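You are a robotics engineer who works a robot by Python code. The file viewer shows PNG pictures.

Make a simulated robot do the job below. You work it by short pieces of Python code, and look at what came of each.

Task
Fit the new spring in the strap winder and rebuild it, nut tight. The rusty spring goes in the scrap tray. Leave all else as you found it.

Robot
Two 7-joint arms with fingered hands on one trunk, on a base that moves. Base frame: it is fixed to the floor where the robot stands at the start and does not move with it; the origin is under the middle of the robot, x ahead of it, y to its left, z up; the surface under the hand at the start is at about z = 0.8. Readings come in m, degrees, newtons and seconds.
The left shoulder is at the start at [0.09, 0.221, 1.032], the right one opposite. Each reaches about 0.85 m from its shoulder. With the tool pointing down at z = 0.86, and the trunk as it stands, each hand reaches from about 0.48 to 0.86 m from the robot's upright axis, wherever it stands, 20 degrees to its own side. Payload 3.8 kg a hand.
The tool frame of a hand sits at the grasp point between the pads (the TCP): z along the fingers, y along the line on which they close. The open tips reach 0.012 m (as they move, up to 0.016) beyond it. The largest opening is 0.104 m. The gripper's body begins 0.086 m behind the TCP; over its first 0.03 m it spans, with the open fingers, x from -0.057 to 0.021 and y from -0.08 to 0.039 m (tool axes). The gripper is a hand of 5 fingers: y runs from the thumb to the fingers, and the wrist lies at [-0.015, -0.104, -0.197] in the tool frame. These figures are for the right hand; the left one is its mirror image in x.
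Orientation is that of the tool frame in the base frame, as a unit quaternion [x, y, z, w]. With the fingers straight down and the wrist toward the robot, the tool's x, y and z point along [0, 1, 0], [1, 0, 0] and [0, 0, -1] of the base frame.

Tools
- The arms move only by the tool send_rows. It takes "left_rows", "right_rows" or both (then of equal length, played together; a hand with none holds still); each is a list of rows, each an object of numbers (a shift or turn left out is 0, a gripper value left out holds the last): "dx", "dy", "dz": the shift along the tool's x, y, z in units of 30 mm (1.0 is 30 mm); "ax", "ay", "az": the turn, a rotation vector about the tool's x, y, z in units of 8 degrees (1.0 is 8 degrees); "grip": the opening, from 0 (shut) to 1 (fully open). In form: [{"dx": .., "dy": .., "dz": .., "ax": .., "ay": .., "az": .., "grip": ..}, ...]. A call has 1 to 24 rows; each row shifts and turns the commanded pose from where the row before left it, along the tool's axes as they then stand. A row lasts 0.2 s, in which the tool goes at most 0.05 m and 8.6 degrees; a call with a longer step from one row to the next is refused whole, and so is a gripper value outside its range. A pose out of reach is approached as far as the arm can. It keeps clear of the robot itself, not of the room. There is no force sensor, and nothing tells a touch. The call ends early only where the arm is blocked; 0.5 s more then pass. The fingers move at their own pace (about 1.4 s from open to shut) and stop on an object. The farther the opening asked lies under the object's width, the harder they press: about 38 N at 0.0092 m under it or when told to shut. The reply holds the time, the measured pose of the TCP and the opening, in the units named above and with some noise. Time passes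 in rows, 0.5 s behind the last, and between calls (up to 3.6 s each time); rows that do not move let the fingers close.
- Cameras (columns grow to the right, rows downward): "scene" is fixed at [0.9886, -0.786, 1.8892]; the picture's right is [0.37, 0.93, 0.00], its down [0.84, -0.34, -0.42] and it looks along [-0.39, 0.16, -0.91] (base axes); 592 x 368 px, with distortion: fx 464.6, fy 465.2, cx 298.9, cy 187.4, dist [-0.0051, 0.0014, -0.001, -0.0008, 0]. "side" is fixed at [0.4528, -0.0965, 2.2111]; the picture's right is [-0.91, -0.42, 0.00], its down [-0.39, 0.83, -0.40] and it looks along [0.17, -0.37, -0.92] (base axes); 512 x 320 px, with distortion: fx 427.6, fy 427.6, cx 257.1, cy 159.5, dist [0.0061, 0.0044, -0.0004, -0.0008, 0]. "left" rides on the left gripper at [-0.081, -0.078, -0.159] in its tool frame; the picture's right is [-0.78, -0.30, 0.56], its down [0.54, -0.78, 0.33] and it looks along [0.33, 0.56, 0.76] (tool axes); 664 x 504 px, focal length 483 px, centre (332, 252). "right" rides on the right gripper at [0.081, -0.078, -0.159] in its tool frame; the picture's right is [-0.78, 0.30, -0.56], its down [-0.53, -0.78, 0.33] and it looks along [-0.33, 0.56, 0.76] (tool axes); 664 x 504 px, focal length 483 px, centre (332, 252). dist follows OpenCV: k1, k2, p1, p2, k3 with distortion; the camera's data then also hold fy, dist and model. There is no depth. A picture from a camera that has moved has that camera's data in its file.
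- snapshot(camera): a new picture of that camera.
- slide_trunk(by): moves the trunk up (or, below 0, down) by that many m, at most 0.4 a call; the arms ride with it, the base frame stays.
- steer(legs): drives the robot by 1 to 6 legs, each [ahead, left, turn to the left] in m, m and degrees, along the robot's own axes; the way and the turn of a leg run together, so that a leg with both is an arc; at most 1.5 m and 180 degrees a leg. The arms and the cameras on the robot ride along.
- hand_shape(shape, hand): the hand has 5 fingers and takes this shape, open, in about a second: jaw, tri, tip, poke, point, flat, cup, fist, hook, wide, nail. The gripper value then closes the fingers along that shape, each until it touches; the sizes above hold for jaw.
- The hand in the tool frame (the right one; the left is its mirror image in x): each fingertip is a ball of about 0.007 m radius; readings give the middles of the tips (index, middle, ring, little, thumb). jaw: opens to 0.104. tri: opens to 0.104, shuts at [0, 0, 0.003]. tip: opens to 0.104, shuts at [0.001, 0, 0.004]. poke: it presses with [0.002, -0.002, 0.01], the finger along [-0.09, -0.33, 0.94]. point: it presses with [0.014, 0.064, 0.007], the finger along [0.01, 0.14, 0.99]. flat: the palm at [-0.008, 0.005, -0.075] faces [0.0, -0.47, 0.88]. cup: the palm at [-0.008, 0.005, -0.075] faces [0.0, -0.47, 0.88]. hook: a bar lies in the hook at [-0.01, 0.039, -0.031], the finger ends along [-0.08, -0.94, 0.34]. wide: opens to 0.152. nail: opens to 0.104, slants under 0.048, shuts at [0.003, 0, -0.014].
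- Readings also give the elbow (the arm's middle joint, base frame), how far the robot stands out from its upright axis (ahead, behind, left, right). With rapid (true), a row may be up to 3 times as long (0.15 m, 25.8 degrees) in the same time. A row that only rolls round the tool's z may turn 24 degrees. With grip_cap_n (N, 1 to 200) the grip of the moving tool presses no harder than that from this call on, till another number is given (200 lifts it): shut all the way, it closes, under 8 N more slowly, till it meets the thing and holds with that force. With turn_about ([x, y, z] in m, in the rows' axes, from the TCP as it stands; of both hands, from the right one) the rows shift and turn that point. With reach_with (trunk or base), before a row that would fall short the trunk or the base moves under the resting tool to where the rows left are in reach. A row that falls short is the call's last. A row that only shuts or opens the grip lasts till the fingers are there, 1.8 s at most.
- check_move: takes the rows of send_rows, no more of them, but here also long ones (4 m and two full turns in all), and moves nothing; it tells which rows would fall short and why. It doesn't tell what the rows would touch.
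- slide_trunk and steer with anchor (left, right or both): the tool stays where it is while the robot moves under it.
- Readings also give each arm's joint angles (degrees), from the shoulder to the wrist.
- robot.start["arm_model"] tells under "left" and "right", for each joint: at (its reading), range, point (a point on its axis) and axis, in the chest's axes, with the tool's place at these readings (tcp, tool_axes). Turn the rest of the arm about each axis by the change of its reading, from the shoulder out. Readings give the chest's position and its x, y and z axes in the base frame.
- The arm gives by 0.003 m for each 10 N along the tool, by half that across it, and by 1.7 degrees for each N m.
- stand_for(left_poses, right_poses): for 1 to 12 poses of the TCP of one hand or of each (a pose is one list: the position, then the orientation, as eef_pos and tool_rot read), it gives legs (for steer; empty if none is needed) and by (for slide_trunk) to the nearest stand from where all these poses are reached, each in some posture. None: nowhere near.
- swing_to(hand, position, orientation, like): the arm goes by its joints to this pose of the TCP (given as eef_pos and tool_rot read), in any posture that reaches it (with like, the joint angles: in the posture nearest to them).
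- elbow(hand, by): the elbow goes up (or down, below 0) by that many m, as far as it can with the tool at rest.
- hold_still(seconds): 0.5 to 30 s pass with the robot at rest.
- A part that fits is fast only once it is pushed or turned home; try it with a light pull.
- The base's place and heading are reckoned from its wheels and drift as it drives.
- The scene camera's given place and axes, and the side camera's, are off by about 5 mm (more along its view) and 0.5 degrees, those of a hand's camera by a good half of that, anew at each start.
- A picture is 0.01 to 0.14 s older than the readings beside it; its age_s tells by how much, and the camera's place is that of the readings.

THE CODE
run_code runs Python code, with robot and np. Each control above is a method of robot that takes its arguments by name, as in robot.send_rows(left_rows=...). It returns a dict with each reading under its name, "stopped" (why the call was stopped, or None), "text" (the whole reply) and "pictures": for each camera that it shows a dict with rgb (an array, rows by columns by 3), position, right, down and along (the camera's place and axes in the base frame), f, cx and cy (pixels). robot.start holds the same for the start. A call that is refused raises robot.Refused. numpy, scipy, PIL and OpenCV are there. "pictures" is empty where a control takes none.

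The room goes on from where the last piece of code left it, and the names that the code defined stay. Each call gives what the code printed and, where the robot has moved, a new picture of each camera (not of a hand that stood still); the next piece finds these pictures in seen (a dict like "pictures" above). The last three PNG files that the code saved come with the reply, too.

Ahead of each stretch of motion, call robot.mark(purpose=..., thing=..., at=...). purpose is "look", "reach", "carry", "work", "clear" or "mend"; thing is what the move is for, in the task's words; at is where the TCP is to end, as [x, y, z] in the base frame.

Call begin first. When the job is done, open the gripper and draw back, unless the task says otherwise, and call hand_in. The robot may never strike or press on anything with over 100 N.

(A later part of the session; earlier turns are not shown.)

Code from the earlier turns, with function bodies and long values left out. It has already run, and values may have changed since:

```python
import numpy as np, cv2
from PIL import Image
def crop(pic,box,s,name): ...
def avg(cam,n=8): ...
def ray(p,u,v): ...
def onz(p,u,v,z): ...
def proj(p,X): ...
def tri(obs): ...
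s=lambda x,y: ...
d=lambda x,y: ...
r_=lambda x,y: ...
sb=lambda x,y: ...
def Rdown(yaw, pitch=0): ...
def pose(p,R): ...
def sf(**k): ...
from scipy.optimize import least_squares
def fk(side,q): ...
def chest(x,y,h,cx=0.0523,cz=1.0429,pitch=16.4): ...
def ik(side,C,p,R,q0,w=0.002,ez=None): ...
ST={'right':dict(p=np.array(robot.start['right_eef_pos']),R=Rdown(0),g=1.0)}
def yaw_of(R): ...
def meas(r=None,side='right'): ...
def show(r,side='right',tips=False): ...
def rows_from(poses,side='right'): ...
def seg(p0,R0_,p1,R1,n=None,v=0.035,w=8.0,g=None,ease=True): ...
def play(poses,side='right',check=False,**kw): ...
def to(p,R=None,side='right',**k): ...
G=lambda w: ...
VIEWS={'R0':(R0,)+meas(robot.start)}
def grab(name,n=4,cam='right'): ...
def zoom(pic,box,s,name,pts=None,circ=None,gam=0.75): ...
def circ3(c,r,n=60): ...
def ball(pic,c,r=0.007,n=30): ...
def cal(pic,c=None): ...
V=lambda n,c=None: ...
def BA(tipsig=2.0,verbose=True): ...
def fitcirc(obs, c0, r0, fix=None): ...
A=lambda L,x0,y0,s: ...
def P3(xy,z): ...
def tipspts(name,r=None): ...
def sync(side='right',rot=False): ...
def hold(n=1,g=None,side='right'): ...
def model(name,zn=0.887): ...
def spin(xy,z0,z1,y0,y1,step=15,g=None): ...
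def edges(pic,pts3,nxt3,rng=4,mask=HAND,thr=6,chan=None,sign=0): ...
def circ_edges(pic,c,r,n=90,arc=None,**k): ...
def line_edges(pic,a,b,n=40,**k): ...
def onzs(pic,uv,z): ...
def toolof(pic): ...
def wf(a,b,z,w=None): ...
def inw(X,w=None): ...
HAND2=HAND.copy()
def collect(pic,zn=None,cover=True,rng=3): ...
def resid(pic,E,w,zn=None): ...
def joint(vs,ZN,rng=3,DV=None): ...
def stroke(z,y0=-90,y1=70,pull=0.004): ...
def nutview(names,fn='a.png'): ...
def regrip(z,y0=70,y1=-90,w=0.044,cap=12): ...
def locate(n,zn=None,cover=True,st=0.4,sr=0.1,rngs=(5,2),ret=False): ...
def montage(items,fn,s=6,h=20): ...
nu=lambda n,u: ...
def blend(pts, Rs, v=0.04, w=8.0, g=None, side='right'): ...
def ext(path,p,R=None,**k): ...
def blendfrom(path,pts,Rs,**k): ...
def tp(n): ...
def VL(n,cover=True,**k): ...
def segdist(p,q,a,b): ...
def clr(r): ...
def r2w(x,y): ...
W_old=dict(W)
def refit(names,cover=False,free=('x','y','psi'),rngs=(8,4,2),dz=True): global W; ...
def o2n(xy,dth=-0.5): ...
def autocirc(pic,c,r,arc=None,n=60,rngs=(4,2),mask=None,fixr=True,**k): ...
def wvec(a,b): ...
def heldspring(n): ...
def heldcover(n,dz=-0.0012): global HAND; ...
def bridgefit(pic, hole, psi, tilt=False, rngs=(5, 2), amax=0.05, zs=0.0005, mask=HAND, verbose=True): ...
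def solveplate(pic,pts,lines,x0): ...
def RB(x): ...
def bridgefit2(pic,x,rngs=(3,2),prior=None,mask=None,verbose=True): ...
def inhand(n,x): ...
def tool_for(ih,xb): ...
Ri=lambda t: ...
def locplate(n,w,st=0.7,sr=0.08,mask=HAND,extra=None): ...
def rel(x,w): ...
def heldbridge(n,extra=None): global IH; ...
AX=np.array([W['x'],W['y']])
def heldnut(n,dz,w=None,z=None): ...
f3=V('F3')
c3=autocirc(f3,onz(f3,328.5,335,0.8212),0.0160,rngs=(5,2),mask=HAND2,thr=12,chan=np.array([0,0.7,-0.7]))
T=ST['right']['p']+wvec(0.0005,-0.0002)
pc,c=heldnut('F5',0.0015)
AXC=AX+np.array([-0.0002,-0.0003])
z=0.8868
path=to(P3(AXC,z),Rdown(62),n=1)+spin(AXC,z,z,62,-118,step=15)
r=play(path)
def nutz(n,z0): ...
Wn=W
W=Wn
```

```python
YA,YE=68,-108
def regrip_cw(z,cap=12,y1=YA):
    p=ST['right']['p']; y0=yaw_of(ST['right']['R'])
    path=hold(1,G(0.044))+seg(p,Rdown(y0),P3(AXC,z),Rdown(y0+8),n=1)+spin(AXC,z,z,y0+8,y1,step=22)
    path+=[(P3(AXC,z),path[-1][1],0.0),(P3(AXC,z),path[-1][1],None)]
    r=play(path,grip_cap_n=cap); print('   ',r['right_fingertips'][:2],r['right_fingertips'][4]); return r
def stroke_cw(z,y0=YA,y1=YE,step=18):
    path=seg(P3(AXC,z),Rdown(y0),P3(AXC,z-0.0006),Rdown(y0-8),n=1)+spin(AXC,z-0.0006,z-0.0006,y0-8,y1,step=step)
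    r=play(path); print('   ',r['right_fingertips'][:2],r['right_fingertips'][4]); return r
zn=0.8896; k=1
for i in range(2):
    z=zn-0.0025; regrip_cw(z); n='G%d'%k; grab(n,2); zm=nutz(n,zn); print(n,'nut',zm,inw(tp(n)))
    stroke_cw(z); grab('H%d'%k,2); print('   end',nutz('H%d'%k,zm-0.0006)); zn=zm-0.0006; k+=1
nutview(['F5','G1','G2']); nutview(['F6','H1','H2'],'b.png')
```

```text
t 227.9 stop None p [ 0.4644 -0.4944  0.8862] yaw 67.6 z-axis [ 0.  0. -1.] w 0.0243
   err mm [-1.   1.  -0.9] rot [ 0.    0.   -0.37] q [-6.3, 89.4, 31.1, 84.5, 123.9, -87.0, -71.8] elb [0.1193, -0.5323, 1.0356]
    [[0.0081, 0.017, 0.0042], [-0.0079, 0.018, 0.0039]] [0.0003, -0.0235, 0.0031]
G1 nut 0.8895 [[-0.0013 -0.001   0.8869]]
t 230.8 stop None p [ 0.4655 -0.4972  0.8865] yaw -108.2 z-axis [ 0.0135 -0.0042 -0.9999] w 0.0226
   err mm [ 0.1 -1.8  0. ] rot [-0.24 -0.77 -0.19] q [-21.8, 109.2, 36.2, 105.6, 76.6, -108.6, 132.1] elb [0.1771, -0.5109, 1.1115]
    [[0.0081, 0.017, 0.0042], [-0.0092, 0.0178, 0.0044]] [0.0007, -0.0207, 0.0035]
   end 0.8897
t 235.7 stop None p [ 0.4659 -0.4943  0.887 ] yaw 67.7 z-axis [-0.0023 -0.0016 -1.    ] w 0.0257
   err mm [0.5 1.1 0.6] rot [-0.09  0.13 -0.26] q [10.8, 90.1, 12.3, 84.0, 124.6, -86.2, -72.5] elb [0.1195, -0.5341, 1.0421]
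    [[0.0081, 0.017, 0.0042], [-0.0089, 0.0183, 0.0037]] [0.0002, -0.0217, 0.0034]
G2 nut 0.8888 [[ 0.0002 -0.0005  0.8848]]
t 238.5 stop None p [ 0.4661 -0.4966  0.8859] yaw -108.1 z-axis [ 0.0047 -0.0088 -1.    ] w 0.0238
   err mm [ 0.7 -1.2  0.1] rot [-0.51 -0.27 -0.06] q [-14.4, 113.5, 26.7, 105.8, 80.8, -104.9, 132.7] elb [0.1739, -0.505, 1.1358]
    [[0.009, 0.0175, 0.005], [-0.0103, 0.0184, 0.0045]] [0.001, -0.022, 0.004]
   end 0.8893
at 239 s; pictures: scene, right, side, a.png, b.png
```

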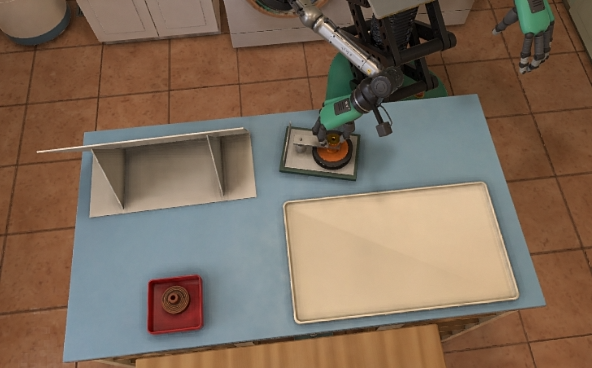

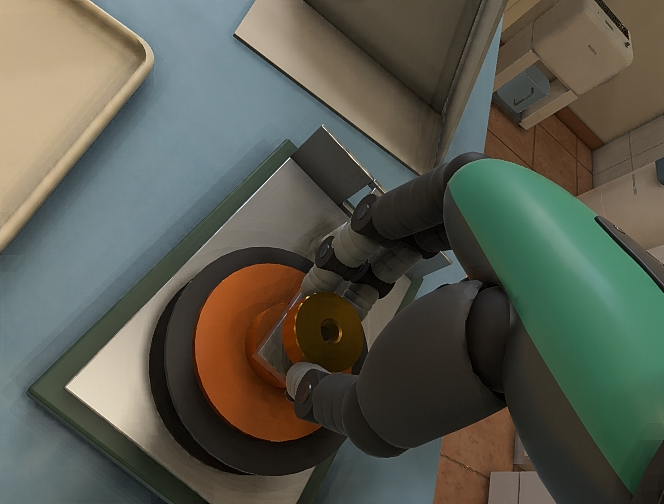

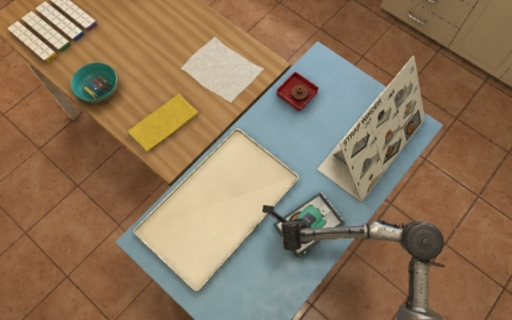

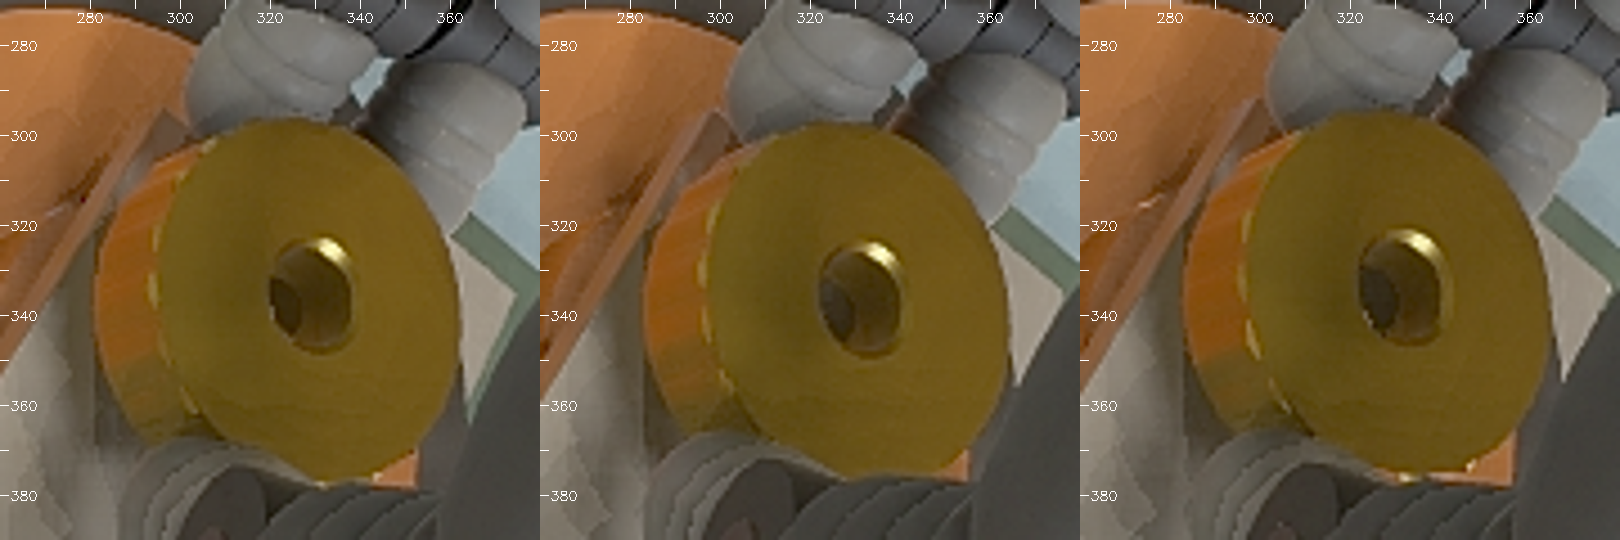

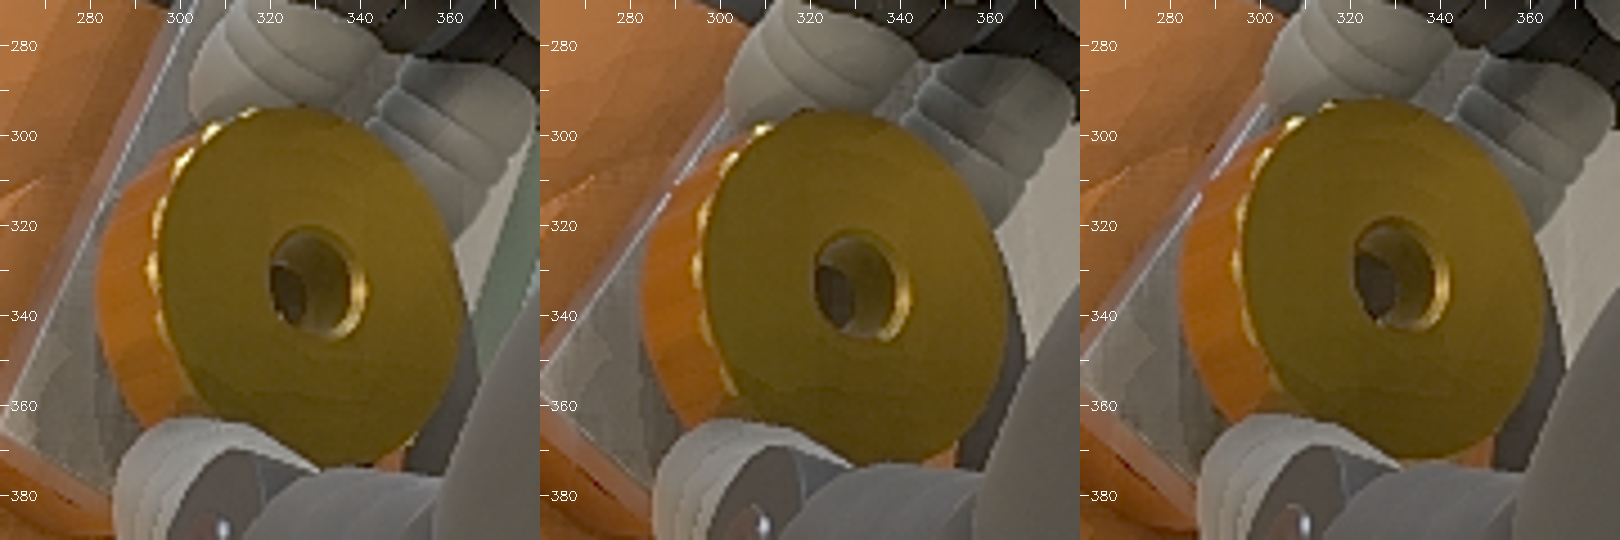

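```python
AXC=AX+np.array([-0.0002,0.0002])
for i in range(4):
    z=zn-0.002; regrip_cw(z); n='G%d'%k; grab(n,2); zm=nutz(n,zn); print(n,'nut',zm,inw(tp(n)))
    r=stroke_cw(z); grab('H%d'%k,2); print('   end',nutz('H%d'%k,zm)); zn=zm-0.0006; k+=1
    if r['stopped'] or zm<0.8860: break
nutview(['G%d'%j for j in range(k-3,k)]); nutview(['H%d'%j for j in range(k-3,k)],'b.png')
```

```text
t 243.4 stop None p [ 0.4636 -0.494   0.8872] yaw 68.1 z-axis [ 0.  0. -1.] w 0.0241
   err mm [-1.8  0.9  1. ] rot [0.  0.  0.1] q [16.5, 87.5, 10.1, 84.6, 121.8, -88.6, -71.0] elb [0.1205, -0.5352, 1.0284]
    [[0.0082, 0.0154, 0.0043], [-0.009, 0.0183, 0.0045]] [-0.0001, -0.0226, 0.0028]
G3 nut 0.8884 [[-0.0007 -0.0017  0.8862]]
t 246.2 stop None p [ 0.4658 -0.496   0.8867] yaw -108.1 z-axis [ 0.0106 -0.0098 -0.9999] w 0.0223
   err mm [ 0.4 -1.1  1.1] rot [-0.56 -0.61 -0.06] q [-12.6, 114.2, 25.2, 106.0, 81.5, -104.5, 133.0] elb [0.1778, -0.5041, 1.1388]
    [[0.0084, 0.0183, 0.0039], [-0.0078, 0.0185, 0.0043]] [0.0002, -0.0212, 0.0032]
   end 0.8887
t 251.4 stop None p [ 0.4652 -0.4936  0.8869] yaw 68.0 z-axis [ 0.0043  0.0012 -1.    ] w 0.0254
   err mm [-0.2  1.3  1.1] rot [ 0.07 -0.25 -0.01] q [25.6, 82.2, 6.1, 84.4, 116.1, -92.5, -68.9] elb [0.1256, -0.5345, 1.0021]
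    [[0.0091, 0.0149, 0.0038], [-0.0085, 0.0181, 0.0043]] [0.0001, -0.0224, 0.0028]
G4 nut 0.8876 [[-0.0006 -0.0019  0.8864]]
t 254.3 stop None p [ 0.4662 -0.496   0.8861] yaw -107.9 z-axis [ 0.0099 -0.0016 -1.    ] w 0.0246
   err mm [ 0.8 -1.1  0.9] rot [-0.09 -0.57  0.05] q [-13.1, 114.1, 25.2, 105.8, 81.5, -104.1, 132.7] elb [0.1764, -0.5012, 1.1379]
    [[0.0094, 0.0173, 0.0052], [-0.0101, 0.0179, 0.0024]] [0.0006, -0.0206, 0.0022]
   end 0.8878
t 259.2 stop None p [ 0.4656 -0.4931  0.8849] yaw 67.9 z-axis [ 0.002  -0.0004 -1.    ] w 0.0233
   err mm [ 0.2  1.8 -0.1] rot [-0.02 -0.11 -0.15] q [26.1, 80.9, 7.1, 84.8, 114.4, -93.5, -67.9] elb [0.1236, -0.5318, 0.9995]
    [[0.0086, 0.0163, 0.0041], [-0.0088, 0.0159, 0.0037]] [0.0006, -0.0244, 0.0027]
G5 nut 0.8869 [[-0.0026 -0.0019  0.8839]]
t 262.1 stop None p [ 0.4665 -0.4973  0.8832] yaw -108.1 z-axis [ 0.0152 -0.0065 -0.9999] w 0.0226
   err mm [ 1.1 -2.4 -1.2] rot [-0.37 -0.87 -0.06] q [-11.0, 114.9, 23.1, 106.1, 82.2, -103.3, 132.9] elb [0.175, -0.5015, 1.1359]
    [[0.0105, 0.0168, 0.0038], [-0.009, 0.0173, 0.004]] [0.0013, -0.0224, 0.0031]
   end 0.8874
t 267.1 stop None p [ 0.4653 -0.4939  0.8832] yaw 67.7 z-axis [ 0.0031  0.0055 -1.    ] w 0.0247
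   err mm [-0.1  1.  -1.1] rot [ 0.32 -0.18 -0.26] q [26.0, 80.4, 6.7, 84.4, 114.3, -93.3, -68.4] elb [0.1264, -0.5314, 0.999]
    [[0.0089, 0.0158, 0.0045], [-0.008, 0.017, 0.0046]] [0.0001, -0.0229, 0.003]
G6 nut 0.8865 [[-0.0016 -0.0007  0.8838]]
t 270.0 stop None p [ 0.4657 -0.4964  0.8835] yaw -107.8 z-axis [ 0.0132 -0.0061 -0.9999] w 0.0224
   err mm [ 0.3 -1.5 -0.2] rot [-0.35 -0.76  0.17] q [-12.8, 113.7, 25.2, 106.2, 80.9, -104.3, 132.9] elb [0.1757, -0.503, 1.1346]
    [[0.0097, 0.0169, 0.0039], [-0.009, 0.0178, 0.0044]] [0.0014, -0.0202, 0.0027]
   end 0.8868
at 270 s; pictures: scene, side, a.png, b.png
```

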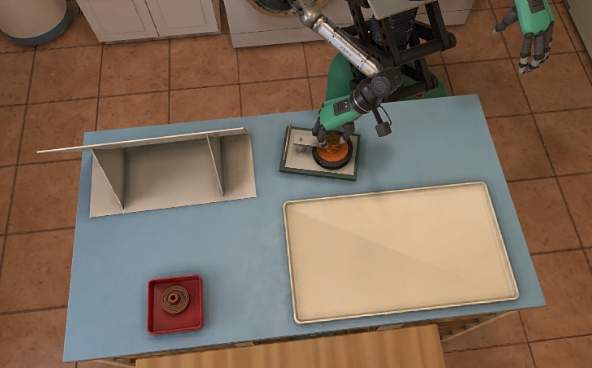

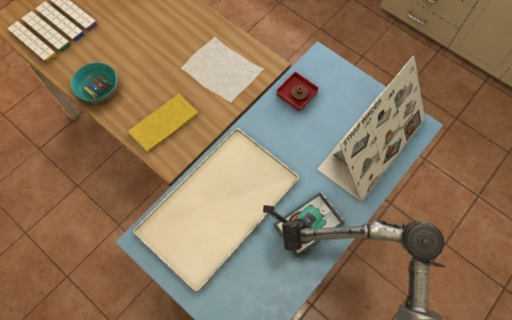

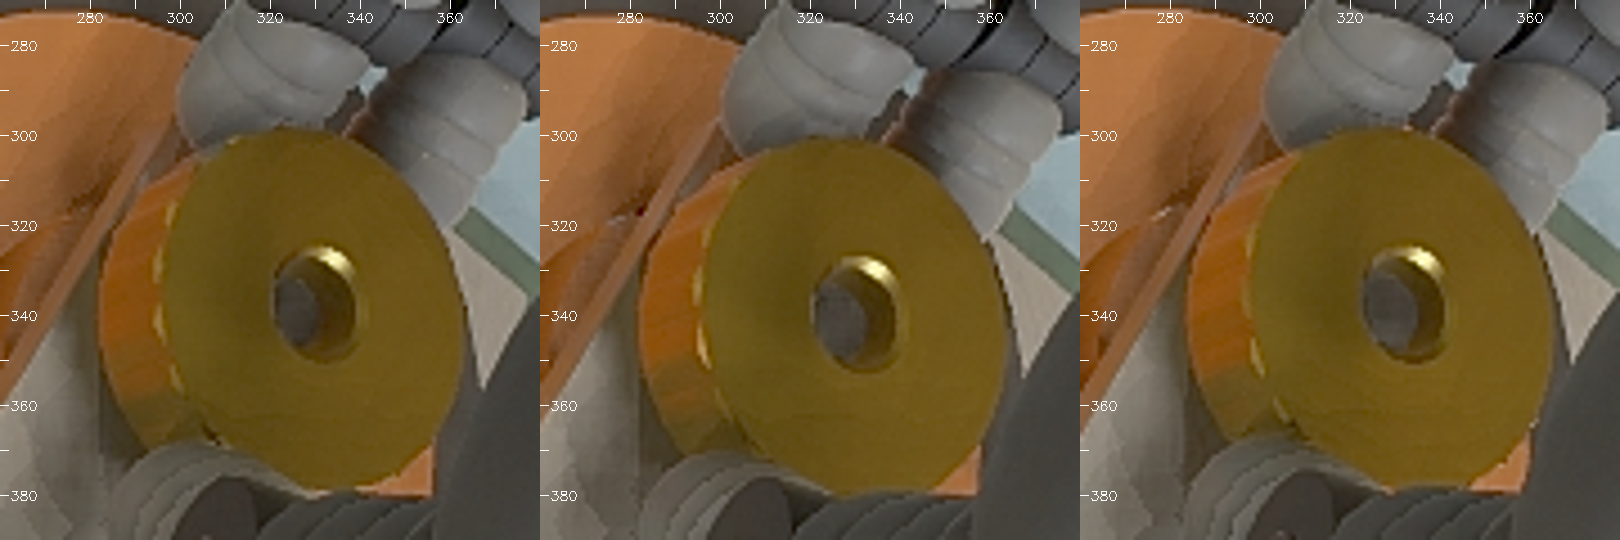

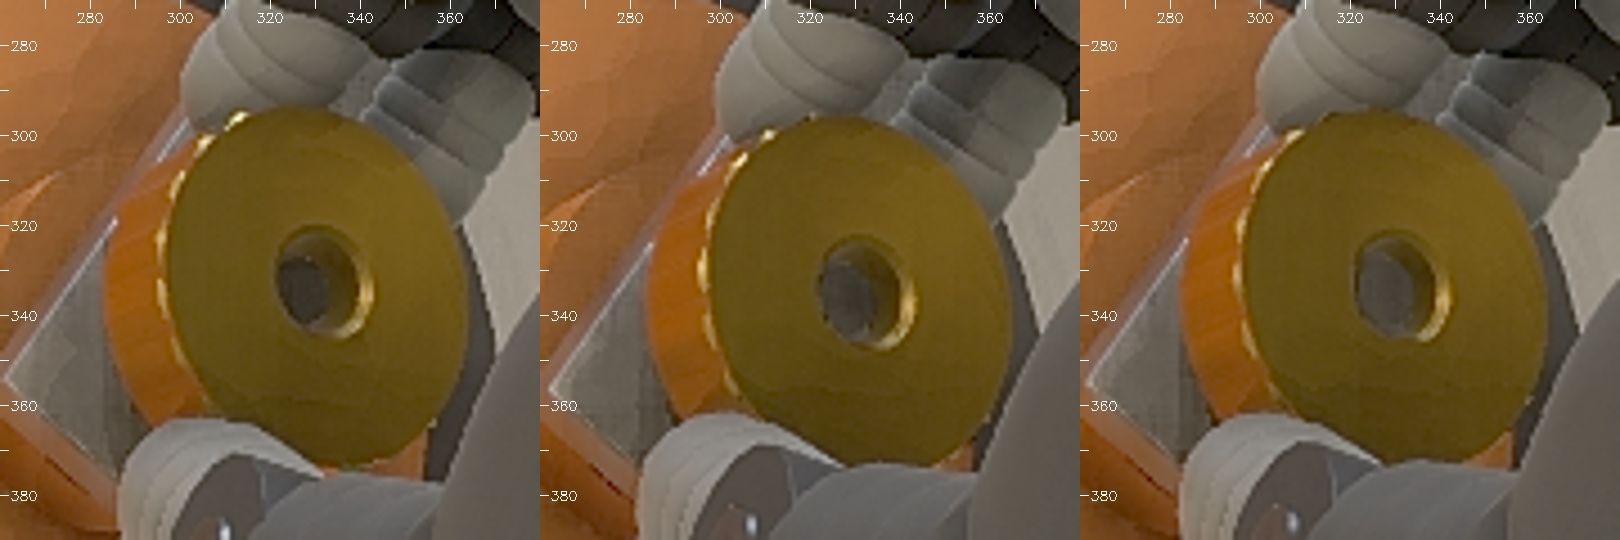

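```python
robot.mark(purpose='work',thing='nut',at=[float(AXC[0]),float(AXC[1]),0.883])
z=0.8835
r=regrip_cw(z)
grab('G7',3); print(nutz('G7',zn))
r=stroke_cw(z)
grab('H7',3); print(nutz('H7',zn))
nutview(['G6','H6','G7','H7'])
```

```text
t 276.0 stop None p [ 0.4655 -0.4931  0.884 ] yaw 67.9 z-axis [-0.0027 -0.0035 -1.    ] w 0.0245
   err mm [0.1 1.8 0.5] rot [-0.2   0.16 -0.15] q [26.6, 82.4, 5.4, 84.4, 116.0, -92.7, -68.6] elb [0.1264, -0.5326, 1.003]
    [[0.0085, 0.0163, 0.0038], [-0.009, 0.0178, 0.0044]] [-0.0001, -0.0226, 0.0029]
0.8859
t 278.8 stop None p [ 0.4659 -0.4952  0.885 ] yaw -107.9 z-axis [ 0.0103 -0.0117 -0.9999] w 0.0249
   err mm [ 0.5 -0.3  2.1] rot [-0.67 -0.59  0.05] q [-13.2, 114.1, 25.1, 106.2, 81.1, -104.0, 133.2] elb [0.1771, -0.506, 1.1347]
    [[0.0088, 0.0189, 0.0035], [-0.009, 0.0178, 0.0044]] [0.0013, -0.0213, 0.002]
0.8863
at 279 s; pictures: scene, side
```

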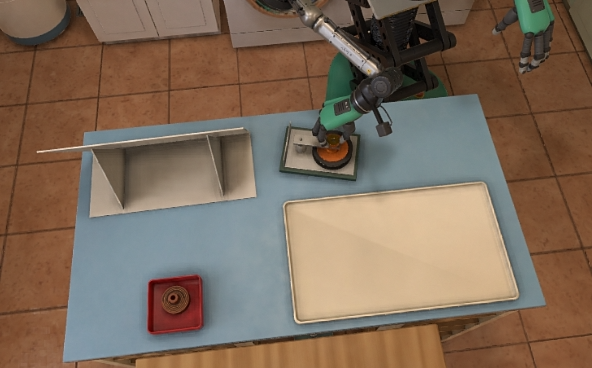

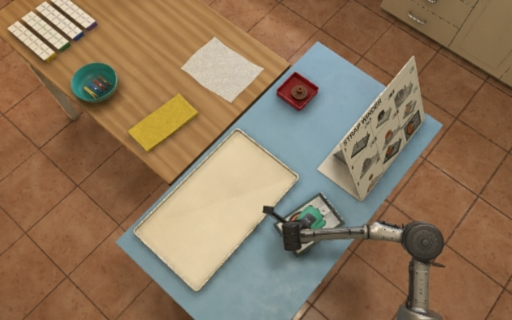

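```python
import os
print(os.getcwd())
nutview(['G6','H6','G7'],'n1.png')
nutview(['H7','R3','R2'],'n2.png')
for n in ['R2','R3','G5','H5','G6','H6','G7','H7']:
    print(n, VIEWS[n][1].round(4), round(yaw_of(VIEWS[n][2]),1), nutz(n,0.886))
```

```text
/workdir/runs/start0
R2 [ 0.4687 -0.4913  0.8827] -75.2 0.88
R3 [ 0.4655 -0.4905  0.8829] -75.1 0.8793
G5 [ 0.4656 -0.4931  0.8849] 67.9 0.8869
H5 [ 0.4665 -0.4973  0.8832] -108.1 0.8874
G6 [ 0.4653 -0.4939  0.8832] 67.7 0.8865
H6 [ 0.4657 -0.4964  0.8835] -107.8 0.8868
G7 [ 0.4655 -0.4931  0.884 ] 67.9 0.8859
H7 [ 0.4659 -0.4952  0.885 ] -107.9 0.8863
at 279 s; pictures: n1.png, n2.png
```

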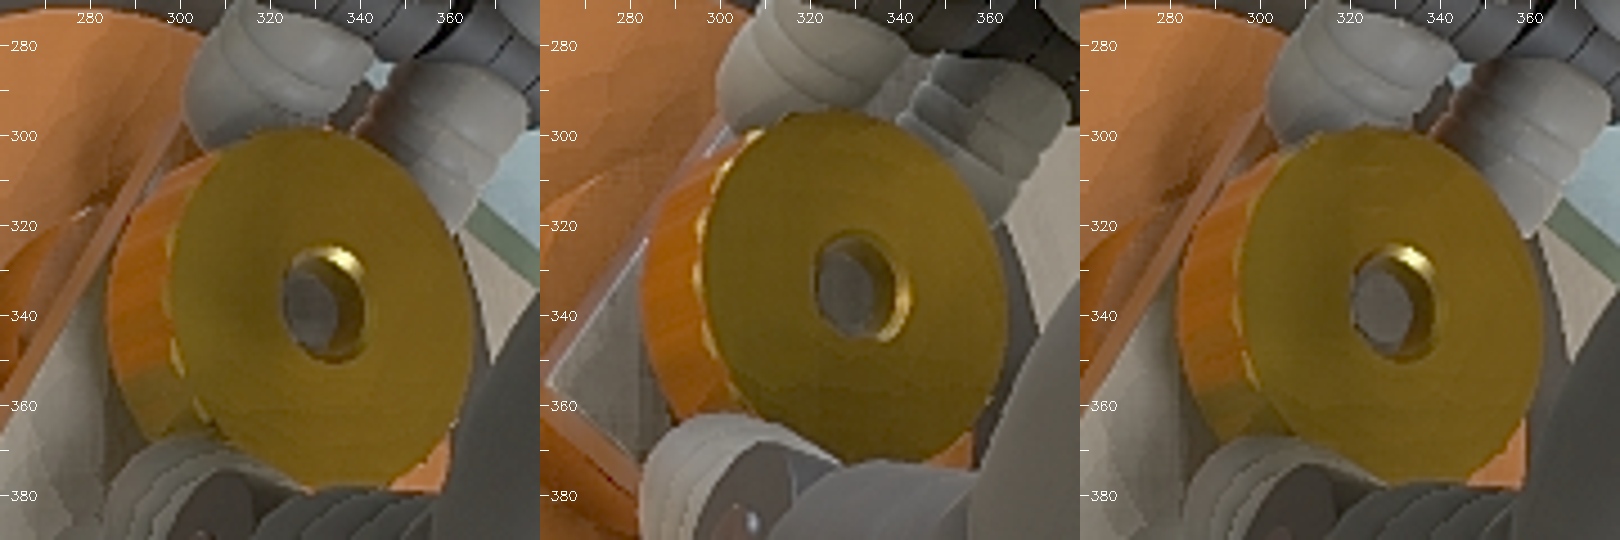

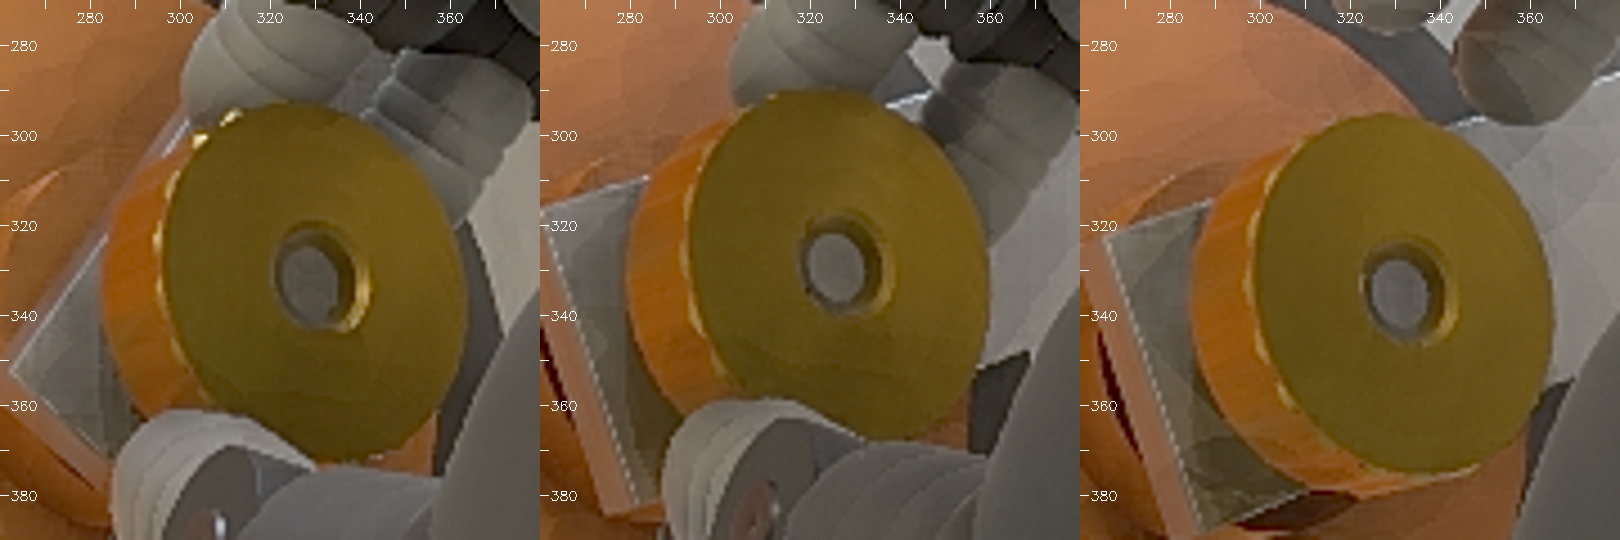

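```python
def borev(n,c,s=14,h=18):
    return zoom(VIEWS[n][0],(c[0]-h,c[1]-h,c[0]+h,c[1]+h),s,None,gam=0.6)
A=np.hstack([borev('R2',(333,335)),borev('R3',(328,329)),borev('H7',(331,331))])
B=np.hstack([borev('H6',(331,333)),borev('G6',(333,337)),borev('G7',(330,337))])
Image.fromarray(np.vstack([A,B])).save('n3.png')
print(W)
for n in ['R2','R3','R9']:
    for z0 in (0.884,0.885): print(n,z0,nutz(n,z0))
```

```text
{'x': np.float64(0.46563099603207736), 'y': np.float64(-0.49509914416099354), 'psi': np.float64(-120.59475270918922), 'zp': np.float64(0.8191461384472002), 'a0': np.float64(-0.06187518575703853), 'b0': np.float64(-0.05799305541251134), 'b1': np.float64(0.05791182180363677), 'zc': np.float64(0.8494649497541712), 'rc': np.float64(0.04023699487889106), 'zd': np.float64(0.8454315966657866), 'rd': np.float64(0.052145399473369304), 'rn': np.float64(0.016154559778151206)}
R2 0.884 0.88
R2 0.885 0.88
R3 0.884 0.8792
R3 0.885 0.8795
R9 0.884 0.8857
R9 0.885 0.8857
at 279 s; pictures: n3.png
```

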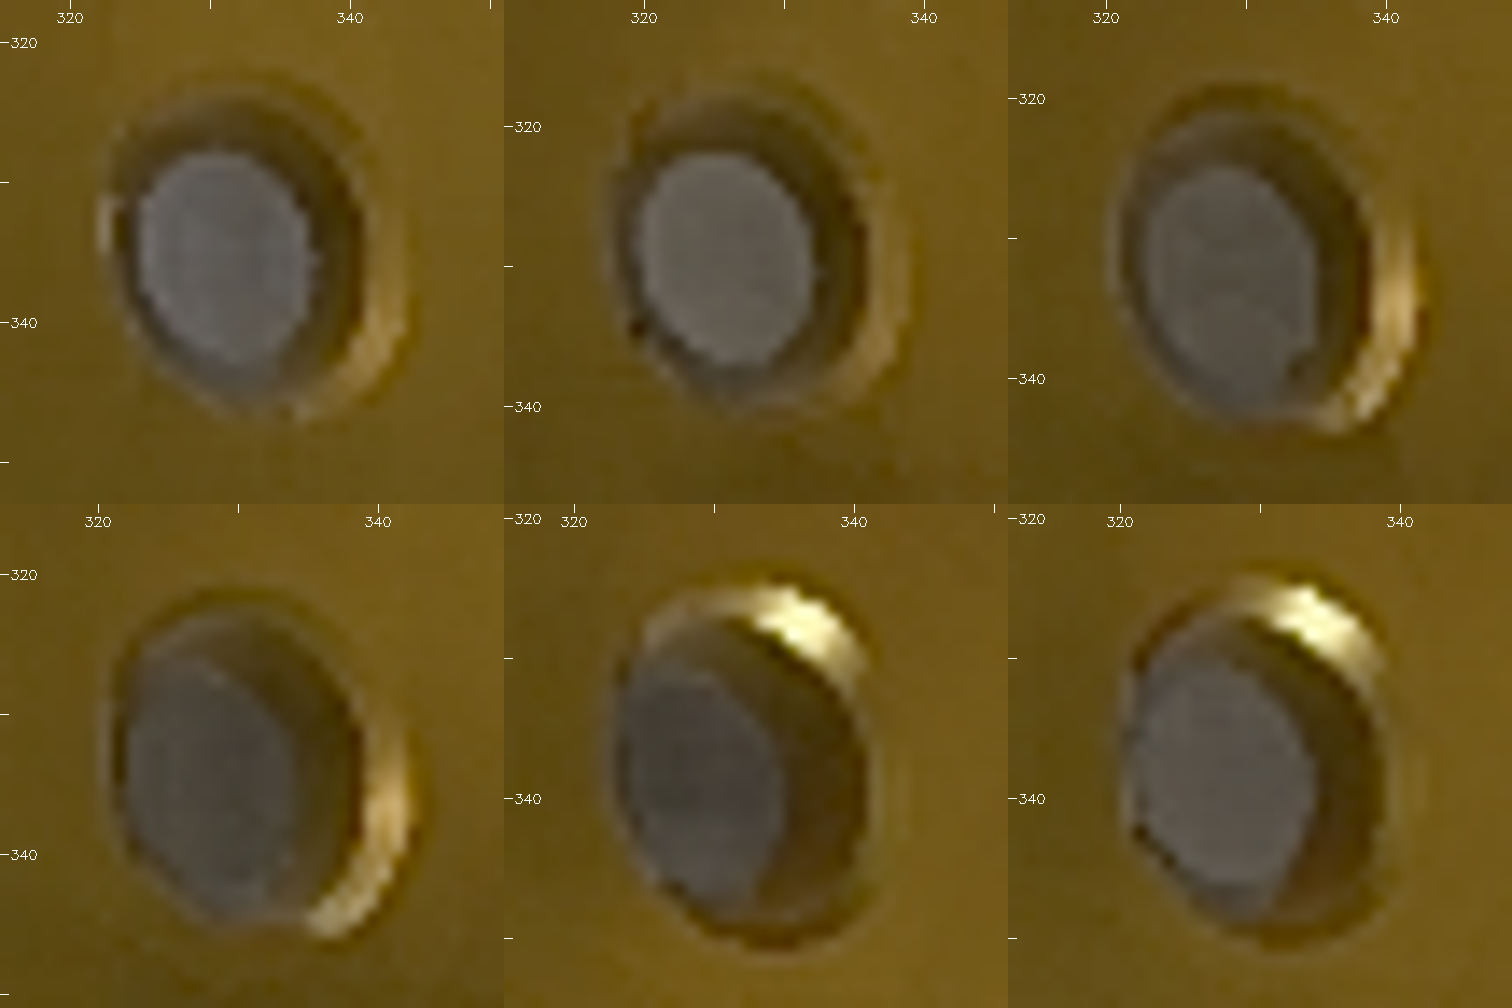

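```python
z=0.883
r=regrip_cw(z,cap=20,y1=30)
grab('G8',3); print(nutz('G8',zn))
r=stroke_cw(z,y0=30,y1=-30,step=12)
grab('H8',3); print(nutz('H8',zn))
nutview(['H7','G8','H8'],'n4.png')
```

```text
t 283.3 stop None p [ 0.4653 -0.4944  0.8827] yaw 29.8 z-axis [ 0.0065  0.0032 -1.    ] w 0.026
   err mm [-0.1  0.5 -0.3] rot [ 0.18 -0.37 -0.16] q [3.1, 65.8, 39.9, 103.1, 89.3, -86.1, -28.6] elb [0.0891, -0.5169, 0.9319]
    [[0.0086, 0.0169, 0.0043], [-0.009, 0.0186, 0.0032]] [0.0002, -0.0208, 0.0017]
0.8859
t 285.2 stop None p [ 0.4656 -0.4941  0.8824] yaw -29.8 z-axis [ 0.0045  0.0003 -1.    ] w 0.0232
   err mm [0.2 0.8 0. ] rot [ 0.02 -0.26  0.16] q [-2.9, 65.7, 39.9, 122.4, 52.8, -90.4, 40.9] elb [0.0791, -0.5162, 0.9326]
    [[0.0102, 0.0168, 0.0038], [-0.009, 0.0186, 0.0032]] [-0.0004, -0.0206, 0.0021]
0.8851
at 285 s; pictures: scene, right, side, n4.png
```

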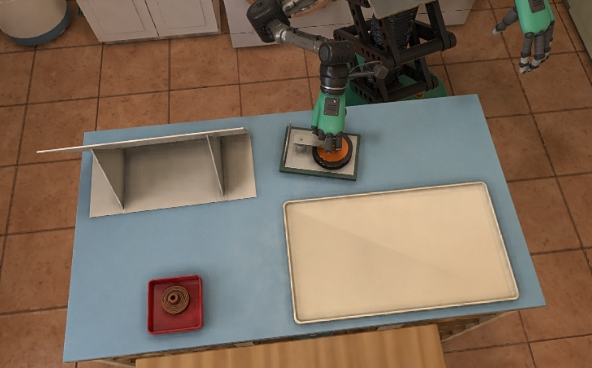

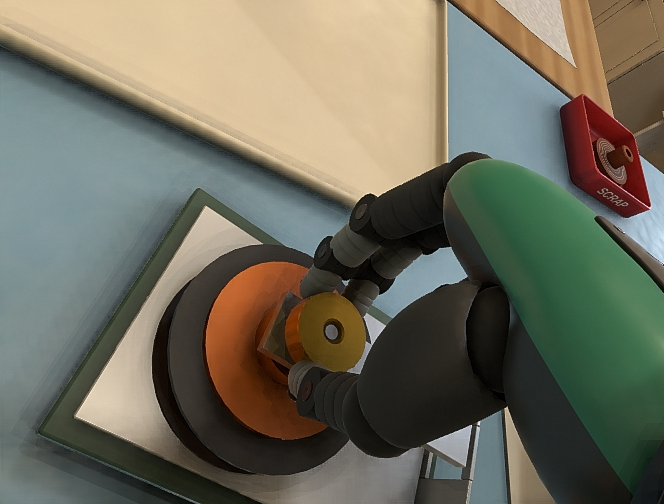

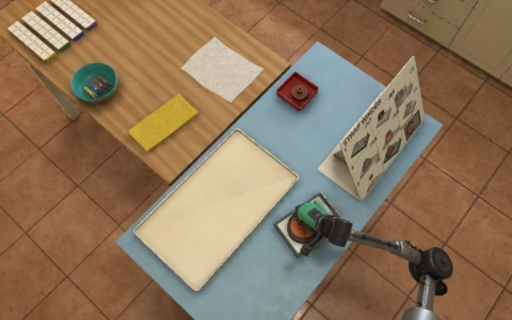

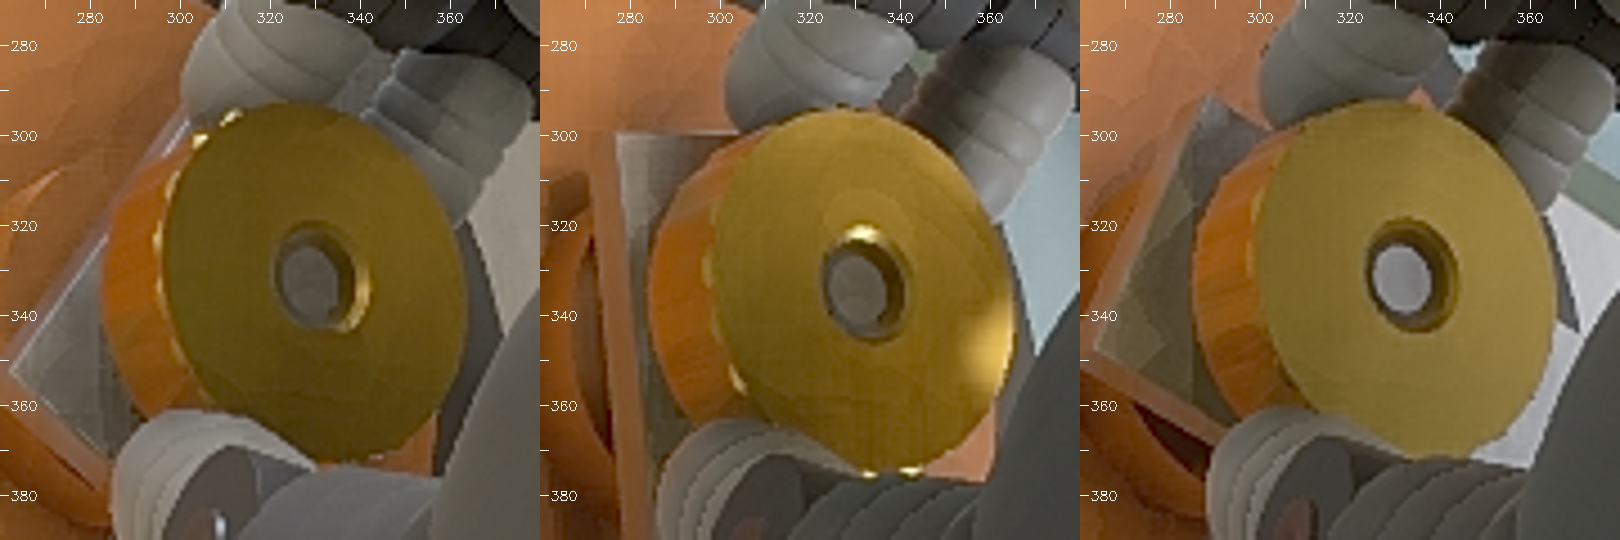

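```python
zz=ST['right']['p'][2]
r=play(spin(AXC,zz,zz,-30,-55,step=8)); print(r['right_fingertips'])
grab('H9',3); print(nutz('H9',zn))
nutview(['H8','H9','R3'],'n5.png')
```

```text
t 286.6 stop None p [ 0.4656 -0.4954  0.883 ] yaw -55.1 z-axis [ 0.0069 -0.002  -1.    ] w 0.0234
   err mm [ 0.2 -0.5  0.6] rot [-0.12 -0.4  -0.09] q [1.2, 75.6, 29.4, 122.5, 47.9, -99.8, 71.8] elb [0.1002, -0.5286, 0.9735]
[[0.0087, 0.0184, 0.0036], [-0.009, 0.0186, 0.0032], [-0.0247, -0.0039, -0.0657], [-0.0367, -0.0053, -0.0695], [-0.0004, -0.0206, 0.0021]]
0.8847
at 287 s; pictures: scene, right, side, n5.png
```

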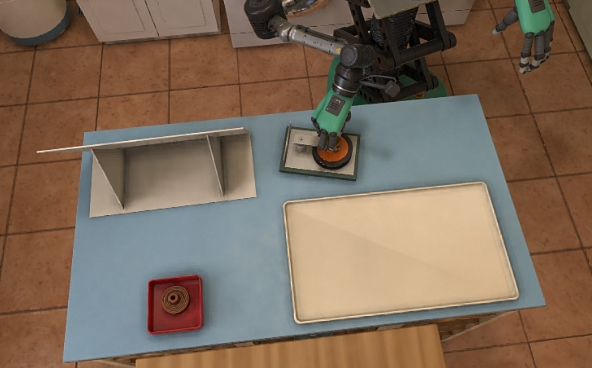

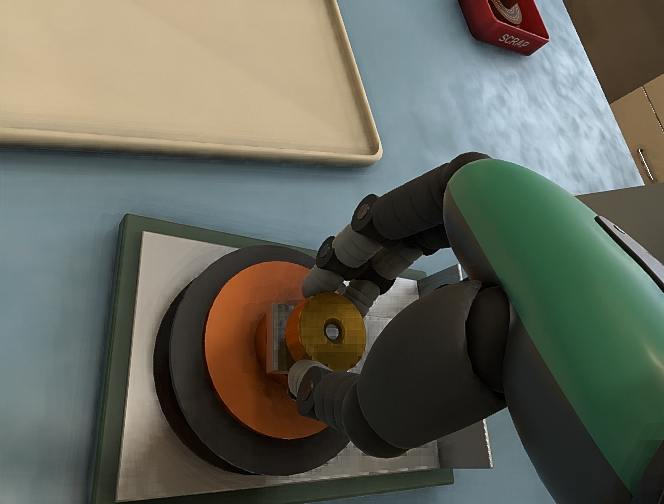

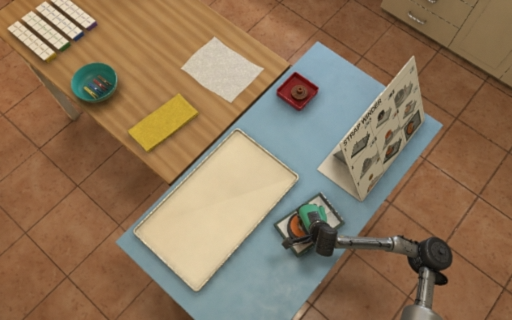

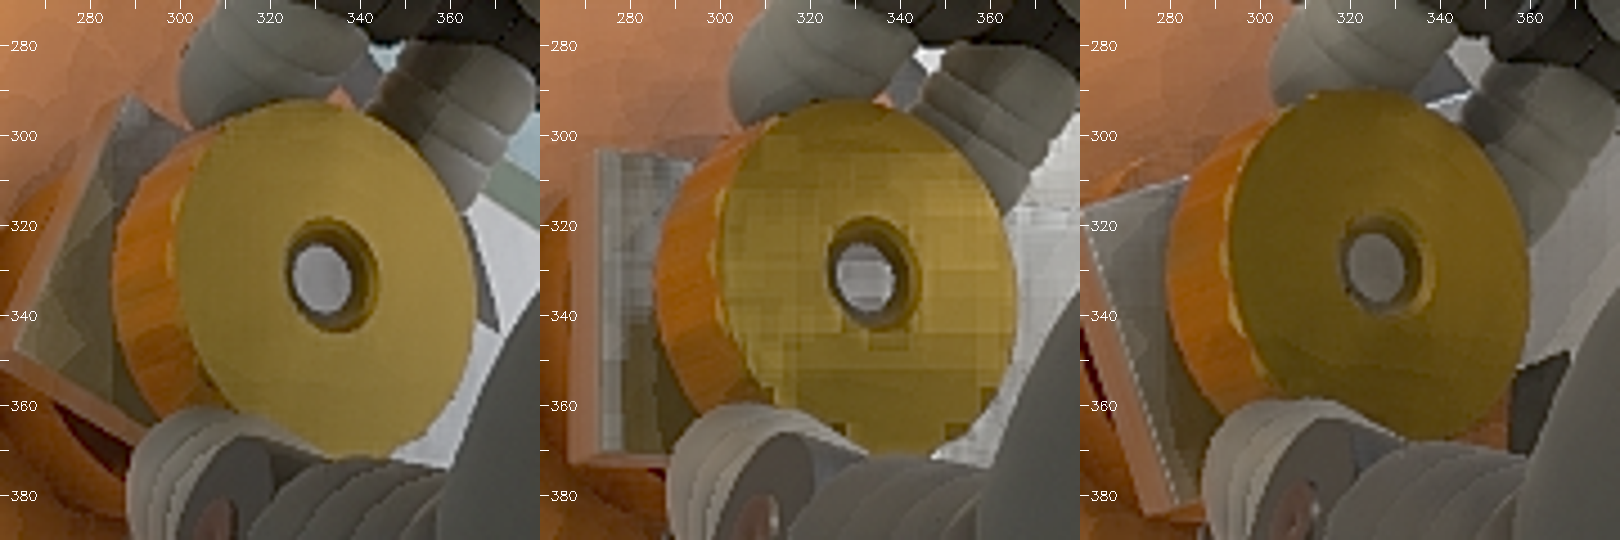

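```python
r=play(spin(AXC,zz,zz,-55,-75,step=8)); print(r['right_fingertips'])
grab('H10',6); print(nutz('H10',zn))
nutview(['H10','R3','R2'],'n6.png')
Image.fromarray(np.hstack([borev('H10',(333,331)),borev('R3',(328,329)),borev('R2',(333,335))])).save('n7.png')
```

```text
t 287.6 stop None p [ 0.4669 -0.4943  0.8827] yaw -74.7 z-axis [ 0.004   0.0005 -1.    ] w 0.0233
   err mm [1.5 0.6 0.3] rot [ 0.03 -0.23  0.29] q [3.4, 93.6, 18.5, 118.3, 59.2, -101.1, 99.6] elb [0.1238, -0.5334, 1.0602]
[[0.0087, 0.0184, 0.0036], [-0.0095, 0.0201, 0.0037], [-0.0247, -0.0039, -0.0657], [-0.0367, -0.0053, -0.0695], [-0.0028, -0.02, 0.002]]
0.8846
at 288 s; pictures: scene, right, side, n6.png, n7.png
```

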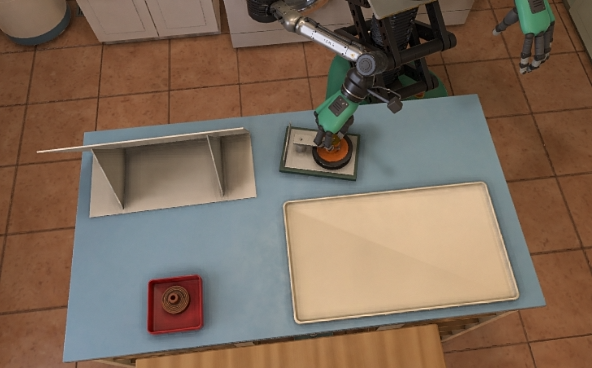

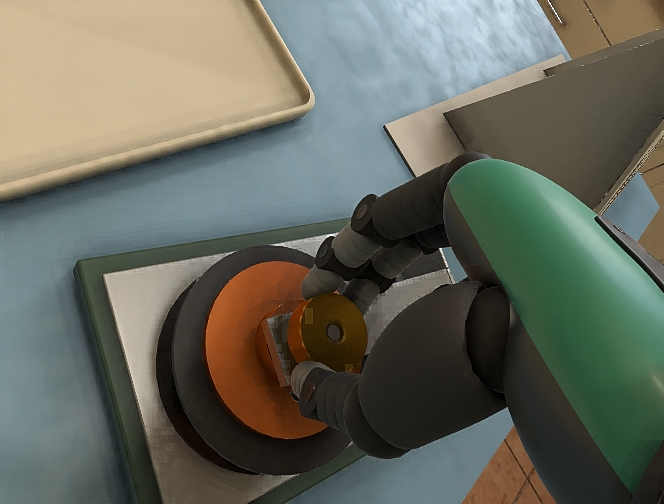

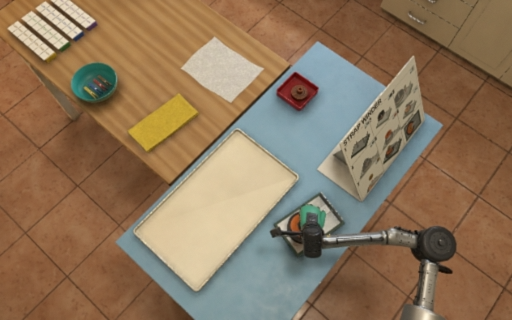

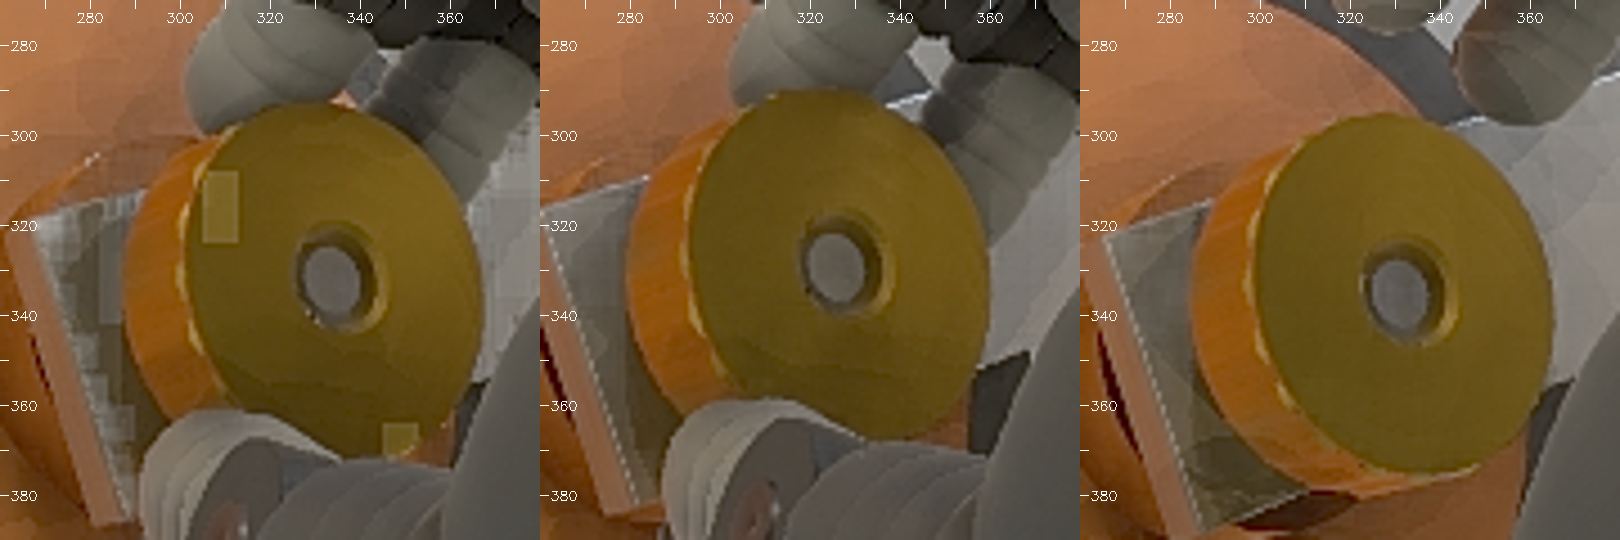

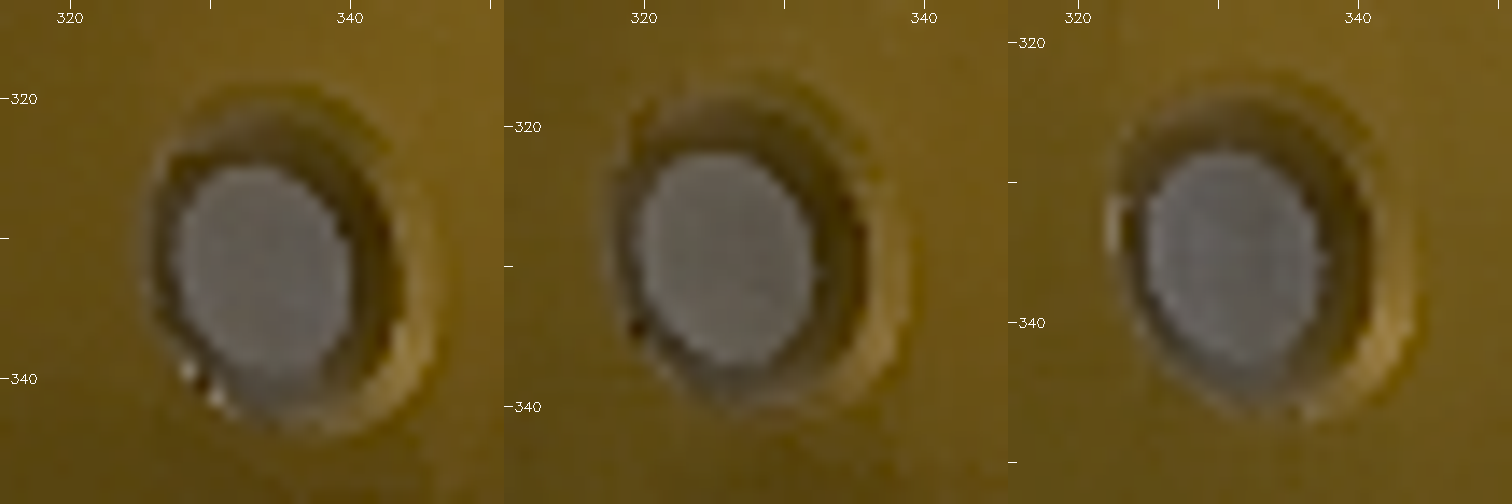

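```python
r=play(spin(AXC,zz,zz,-75,-95,step=6),grip_cap_n=28); print(r['right_fingertips'])
grab('H11',6); print(nutz('H11',zn))
nutview(['H9','H10','H11'],'n8.png')
```

```text
t 288.9 stop None p [ 0.4684 -0.4966  0.8829] yaw -94.4 z-axis [ 0.01   -0.0004 -0.9999] w 0.021
   err mm [ 3.  -1.7  0.5] rot [-0.02 -0.57  0.64] q [-6.7, 108.4, 21.9, 111.4, 73.5, -101.4, 121.2] elb [0.1588, -0.5159, 1.1179]
[[0.011, 0.0153, 0.0048], [-0.0089, 0.0194, 0.0028], [-0.0247, -0.0039, -0.0657], [-0.0367, -0.0053, -0.0695], [-0.0002, -0.0198, 0.0025]]
0.8851
at 289 s; pictures: scene, right, side, n8.png
```

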